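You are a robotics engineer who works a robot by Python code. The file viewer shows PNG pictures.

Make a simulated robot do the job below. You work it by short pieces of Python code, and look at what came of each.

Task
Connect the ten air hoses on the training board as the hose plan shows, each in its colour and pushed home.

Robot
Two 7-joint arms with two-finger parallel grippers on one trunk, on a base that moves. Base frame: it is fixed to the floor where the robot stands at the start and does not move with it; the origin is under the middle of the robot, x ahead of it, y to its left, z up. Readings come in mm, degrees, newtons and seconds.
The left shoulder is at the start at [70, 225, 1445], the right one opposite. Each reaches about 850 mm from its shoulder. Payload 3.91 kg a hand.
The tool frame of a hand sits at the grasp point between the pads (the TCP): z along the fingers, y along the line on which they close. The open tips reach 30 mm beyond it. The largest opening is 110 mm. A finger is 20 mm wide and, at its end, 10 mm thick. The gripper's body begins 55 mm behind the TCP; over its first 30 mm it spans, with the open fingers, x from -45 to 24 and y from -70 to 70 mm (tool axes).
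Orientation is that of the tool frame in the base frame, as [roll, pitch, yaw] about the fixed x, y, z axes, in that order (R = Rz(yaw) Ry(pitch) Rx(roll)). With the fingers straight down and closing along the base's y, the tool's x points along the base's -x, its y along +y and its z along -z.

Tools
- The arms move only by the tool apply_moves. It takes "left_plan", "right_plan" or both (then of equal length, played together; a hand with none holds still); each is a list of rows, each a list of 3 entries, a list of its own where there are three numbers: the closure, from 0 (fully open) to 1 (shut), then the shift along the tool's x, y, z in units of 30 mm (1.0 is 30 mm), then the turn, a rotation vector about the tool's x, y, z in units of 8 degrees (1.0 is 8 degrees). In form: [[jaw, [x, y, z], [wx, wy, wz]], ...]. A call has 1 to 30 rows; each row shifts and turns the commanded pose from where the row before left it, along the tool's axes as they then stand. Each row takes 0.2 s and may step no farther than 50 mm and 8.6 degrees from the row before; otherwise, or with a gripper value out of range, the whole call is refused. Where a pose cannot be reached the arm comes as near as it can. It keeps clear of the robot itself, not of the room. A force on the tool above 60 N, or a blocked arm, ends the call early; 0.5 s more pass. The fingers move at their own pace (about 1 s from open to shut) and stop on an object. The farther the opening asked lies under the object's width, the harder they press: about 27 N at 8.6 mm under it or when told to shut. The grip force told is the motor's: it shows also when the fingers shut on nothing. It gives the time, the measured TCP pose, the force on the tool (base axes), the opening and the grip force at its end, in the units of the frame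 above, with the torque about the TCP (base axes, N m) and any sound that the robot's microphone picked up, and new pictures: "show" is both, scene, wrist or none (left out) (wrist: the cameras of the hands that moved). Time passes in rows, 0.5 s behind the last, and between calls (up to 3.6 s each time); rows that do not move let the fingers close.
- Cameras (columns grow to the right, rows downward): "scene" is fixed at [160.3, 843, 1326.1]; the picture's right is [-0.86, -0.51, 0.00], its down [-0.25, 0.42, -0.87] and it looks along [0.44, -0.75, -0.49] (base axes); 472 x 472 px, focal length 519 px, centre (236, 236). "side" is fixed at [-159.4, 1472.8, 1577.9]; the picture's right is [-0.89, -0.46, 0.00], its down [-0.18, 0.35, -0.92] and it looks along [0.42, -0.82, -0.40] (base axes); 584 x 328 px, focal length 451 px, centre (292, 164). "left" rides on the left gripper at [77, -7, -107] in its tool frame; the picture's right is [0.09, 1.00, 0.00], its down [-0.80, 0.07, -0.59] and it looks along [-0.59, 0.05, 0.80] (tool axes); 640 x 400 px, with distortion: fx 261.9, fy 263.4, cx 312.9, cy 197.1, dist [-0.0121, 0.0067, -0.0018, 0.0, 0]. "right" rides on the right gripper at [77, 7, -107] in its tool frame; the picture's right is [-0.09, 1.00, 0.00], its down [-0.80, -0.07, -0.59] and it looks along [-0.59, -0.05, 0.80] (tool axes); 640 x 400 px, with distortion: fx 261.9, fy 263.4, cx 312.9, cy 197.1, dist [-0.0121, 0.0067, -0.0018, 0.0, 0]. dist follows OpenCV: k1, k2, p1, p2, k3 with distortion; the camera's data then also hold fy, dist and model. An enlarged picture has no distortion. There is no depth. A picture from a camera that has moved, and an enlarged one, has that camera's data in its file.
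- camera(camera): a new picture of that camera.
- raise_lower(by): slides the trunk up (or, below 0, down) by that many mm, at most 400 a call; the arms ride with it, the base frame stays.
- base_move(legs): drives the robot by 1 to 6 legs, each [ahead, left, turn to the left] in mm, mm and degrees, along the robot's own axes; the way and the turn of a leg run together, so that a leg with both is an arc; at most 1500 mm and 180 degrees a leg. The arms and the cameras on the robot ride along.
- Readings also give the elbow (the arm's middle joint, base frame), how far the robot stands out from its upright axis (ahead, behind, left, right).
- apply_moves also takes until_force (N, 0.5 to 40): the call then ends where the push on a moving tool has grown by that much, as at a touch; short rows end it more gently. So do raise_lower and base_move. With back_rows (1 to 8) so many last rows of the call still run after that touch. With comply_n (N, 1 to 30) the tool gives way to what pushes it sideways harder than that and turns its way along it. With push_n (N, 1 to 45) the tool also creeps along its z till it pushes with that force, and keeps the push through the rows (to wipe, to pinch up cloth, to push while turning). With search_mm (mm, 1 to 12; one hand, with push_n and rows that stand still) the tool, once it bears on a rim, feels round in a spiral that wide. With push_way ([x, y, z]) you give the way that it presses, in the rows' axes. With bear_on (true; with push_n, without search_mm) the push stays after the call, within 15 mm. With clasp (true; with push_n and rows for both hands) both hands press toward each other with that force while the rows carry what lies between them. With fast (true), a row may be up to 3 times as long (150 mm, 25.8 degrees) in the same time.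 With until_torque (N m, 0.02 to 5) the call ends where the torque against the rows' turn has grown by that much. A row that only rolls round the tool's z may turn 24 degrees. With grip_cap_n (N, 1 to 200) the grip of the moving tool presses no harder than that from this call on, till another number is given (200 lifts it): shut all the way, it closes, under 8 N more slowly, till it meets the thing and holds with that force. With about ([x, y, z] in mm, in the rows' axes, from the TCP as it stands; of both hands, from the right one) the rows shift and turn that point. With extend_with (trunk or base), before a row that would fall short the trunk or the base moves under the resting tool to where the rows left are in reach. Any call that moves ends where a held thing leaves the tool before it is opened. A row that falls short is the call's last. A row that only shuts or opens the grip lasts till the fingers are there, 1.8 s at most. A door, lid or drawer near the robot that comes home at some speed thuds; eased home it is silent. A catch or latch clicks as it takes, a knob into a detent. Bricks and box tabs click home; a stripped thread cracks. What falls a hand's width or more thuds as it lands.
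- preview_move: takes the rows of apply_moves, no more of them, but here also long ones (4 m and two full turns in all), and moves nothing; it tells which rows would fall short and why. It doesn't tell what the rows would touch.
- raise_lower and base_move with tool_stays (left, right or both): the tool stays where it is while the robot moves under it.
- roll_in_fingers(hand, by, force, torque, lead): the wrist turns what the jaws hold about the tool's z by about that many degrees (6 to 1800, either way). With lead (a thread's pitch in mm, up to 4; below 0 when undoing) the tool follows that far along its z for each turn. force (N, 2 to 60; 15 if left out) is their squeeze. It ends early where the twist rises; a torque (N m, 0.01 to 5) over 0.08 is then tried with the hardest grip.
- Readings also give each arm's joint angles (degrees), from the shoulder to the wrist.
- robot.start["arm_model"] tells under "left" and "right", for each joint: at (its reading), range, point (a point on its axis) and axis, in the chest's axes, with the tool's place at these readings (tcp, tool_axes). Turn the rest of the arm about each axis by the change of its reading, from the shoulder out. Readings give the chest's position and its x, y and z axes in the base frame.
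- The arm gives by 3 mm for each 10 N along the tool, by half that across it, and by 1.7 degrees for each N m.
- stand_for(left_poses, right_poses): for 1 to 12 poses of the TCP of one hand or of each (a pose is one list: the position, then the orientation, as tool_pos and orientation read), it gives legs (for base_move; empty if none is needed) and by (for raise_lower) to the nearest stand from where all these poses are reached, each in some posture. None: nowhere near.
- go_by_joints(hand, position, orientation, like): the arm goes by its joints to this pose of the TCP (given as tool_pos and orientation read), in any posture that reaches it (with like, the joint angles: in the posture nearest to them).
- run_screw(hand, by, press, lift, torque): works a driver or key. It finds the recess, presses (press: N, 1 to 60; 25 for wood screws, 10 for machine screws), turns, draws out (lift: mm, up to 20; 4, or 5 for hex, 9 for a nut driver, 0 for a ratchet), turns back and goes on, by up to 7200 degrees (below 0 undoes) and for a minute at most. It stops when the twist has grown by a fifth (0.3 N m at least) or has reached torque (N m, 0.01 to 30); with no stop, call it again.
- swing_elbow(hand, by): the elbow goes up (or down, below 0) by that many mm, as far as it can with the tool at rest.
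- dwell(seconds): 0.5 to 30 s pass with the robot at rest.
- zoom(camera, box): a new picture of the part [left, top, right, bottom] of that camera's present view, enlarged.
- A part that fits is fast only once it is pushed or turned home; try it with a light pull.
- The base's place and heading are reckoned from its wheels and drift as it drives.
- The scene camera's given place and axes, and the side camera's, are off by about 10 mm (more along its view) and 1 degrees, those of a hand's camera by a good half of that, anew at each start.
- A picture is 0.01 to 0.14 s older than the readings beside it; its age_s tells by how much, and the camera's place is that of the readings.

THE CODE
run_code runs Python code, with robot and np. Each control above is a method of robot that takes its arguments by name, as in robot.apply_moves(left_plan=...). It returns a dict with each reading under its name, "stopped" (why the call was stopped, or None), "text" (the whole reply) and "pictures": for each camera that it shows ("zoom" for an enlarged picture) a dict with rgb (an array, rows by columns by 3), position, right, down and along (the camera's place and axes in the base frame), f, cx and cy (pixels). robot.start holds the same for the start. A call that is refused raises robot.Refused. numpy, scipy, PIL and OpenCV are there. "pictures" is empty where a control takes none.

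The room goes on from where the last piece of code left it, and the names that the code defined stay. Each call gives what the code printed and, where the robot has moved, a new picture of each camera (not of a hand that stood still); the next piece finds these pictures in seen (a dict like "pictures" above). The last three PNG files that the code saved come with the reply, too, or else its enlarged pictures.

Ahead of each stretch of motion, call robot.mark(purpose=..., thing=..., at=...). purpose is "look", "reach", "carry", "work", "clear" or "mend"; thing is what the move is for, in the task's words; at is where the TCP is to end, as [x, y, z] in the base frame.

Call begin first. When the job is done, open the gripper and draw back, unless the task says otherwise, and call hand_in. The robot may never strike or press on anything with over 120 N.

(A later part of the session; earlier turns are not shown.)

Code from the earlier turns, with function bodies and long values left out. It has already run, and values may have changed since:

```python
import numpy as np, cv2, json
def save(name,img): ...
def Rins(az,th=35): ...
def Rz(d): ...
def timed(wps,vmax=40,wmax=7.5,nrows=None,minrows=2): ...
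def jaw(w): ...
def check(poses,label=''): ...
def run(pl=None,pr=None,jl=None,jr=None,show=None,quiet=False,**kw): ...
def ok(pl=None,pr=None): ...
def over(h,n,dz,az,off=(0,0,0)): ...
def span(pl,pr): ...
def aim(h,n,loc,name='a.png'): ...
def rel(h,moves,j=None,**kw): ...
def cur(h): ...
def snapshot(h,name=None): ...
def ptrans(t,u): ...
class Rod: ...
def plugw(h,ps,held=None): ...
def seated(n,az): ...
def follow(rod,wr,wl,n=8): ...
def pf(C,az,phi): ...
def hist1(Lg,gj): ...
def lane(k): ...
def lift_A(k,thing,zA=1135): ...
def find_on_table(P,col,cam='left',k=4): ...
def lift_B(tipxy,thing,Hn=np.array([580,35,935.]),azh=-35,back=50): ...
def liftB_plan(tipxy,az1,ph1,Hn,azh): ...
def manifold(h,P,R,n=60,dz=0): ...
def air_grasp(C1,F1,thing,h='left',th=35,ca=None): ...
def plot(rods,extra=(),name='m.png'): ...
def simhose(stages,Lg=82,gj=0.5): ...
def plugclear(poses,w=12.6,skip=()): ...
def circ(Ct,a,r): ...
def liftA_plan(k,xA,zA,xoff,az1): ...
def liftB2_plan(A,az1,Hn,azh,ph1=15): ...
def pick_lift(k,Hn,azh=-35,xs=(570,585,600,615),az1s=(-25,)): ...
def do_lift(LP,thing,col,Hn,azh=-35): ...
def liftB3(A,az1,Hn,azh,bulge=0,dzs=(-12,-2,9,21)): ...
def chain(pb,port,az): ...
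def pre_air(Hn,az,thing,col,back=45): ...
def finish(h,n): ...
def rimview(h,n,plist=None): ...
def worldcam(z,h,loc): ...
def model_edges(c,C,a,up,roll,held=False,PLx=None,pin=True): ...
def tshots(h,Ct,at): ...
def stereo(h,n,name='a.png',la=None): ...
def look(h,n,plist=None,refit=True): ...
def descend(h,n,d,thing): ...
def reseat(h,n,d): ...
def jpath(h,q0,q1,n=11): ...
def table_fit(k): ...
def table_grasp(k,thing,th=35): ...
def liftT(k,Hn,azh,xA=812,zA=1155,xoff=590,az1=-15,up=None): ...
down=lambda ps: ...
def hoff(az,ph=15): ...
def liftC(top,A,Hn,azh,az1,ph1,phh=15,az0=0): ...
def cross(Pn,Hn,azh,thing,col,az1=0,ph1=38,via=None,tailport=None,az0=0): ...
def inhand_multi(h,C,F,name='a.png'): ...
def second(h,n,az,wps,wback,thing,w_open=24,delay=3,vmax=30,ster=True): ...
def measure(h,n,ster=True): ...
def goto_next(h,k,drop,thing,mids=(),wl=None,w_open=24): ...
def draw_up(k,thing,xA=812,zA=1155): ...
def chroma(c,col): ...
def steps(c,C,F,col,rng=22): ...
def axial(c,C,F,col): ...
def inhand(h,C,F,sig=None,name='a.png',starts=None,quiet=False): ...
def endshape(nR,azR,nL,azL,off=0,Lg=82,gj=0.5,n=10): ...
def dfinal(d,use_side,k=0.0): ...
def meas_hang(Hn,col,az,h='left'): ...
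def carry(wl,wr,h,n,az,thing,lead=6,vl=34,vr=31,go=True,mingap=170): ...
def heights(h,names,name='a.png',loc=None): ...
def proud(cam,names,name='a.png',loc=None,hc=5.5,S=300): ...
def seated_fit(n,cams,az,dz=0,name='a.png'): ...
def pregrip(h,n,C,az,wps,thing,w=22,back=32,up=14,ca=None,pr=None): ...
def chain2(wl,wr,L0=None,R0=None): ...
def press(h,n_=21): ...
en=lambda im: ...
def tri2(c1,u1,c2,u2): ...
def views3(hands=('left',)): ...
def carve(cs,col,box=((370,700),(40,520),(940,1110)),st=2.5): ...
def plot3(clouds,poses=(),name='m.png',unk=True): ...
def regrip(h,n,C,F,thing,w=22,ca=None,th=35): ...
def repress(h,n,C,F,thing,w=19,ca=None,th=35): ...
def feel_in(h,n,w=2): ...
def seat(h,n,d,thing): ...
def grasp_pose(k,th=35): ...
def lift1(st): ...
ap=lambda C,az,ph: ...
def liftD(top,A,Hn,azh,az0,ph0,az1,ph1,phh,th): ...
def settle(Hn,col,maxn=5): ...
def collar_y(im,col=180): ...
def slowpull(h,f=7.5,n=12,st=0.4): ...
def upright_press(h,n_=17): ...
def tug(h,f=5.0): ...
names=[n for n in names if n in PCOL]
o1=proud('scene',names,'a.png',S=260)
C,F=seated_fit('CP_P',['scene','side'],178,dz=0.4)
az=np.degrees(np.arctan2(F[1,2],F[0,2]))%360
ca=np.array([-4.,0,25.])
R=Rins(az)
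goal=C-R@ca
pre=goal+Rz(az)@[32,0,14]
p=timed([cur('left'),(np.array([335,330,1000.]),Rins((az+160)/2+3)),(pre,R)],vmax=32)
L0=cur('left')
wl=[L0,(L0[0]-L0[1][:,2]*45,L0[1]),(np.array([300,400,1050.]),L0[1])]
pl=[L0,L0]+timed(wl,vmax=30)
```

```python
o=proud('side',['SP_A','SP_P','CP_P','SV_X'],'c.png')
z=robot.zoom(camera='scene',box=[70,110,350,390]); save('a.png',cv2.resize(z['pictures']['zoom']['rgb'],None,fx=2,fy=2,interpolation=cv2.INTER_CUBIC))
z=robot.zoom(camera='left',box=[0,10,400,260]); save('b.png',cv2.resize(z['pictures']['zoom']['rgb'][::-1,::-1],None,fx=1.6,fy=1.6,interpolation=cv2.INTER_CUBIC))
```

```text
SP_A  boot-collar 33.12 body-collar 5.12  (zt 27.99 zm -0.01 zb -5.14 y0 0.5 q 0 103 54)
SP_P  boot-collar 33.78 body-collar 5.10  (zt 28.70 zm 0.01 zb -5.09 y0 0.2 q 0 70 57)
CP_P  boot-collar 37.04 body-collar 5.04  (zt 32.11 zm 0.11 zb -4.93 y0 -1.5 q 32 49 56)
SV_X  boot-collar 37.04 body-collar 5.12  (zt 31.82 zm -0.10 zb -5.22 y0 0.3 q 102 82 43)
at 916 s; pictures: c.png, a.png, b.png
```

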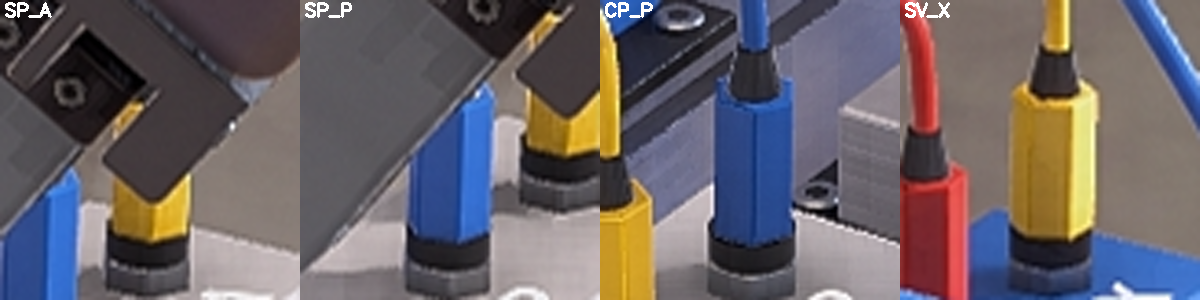

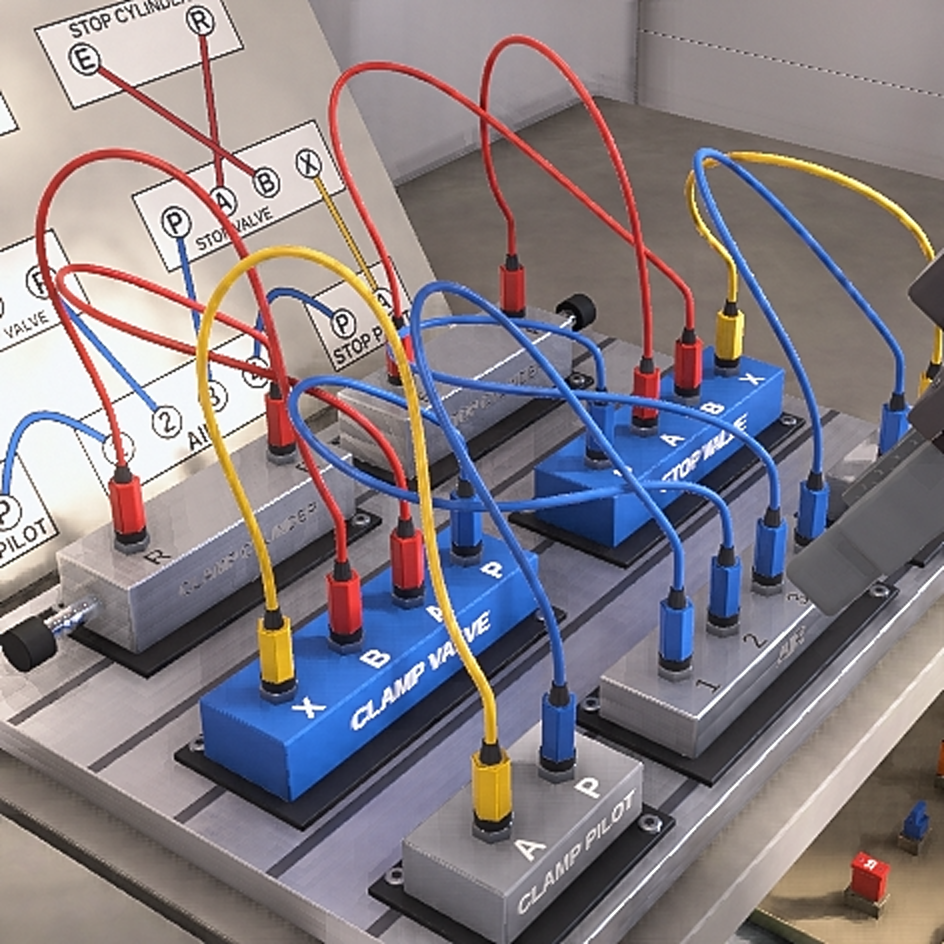

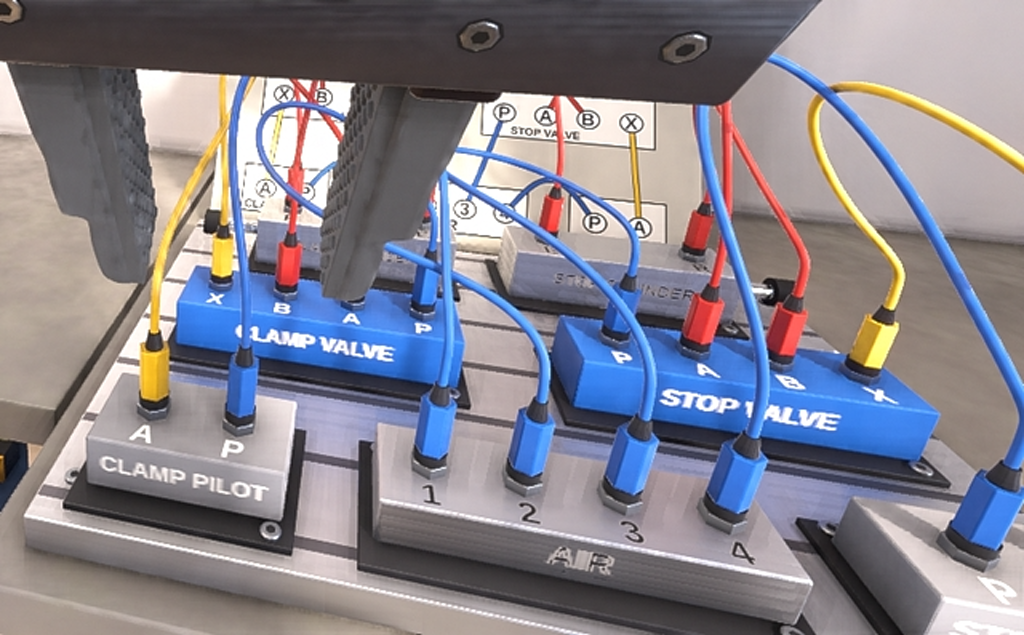

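Request:
hand_in()

```text
Handed in.
```

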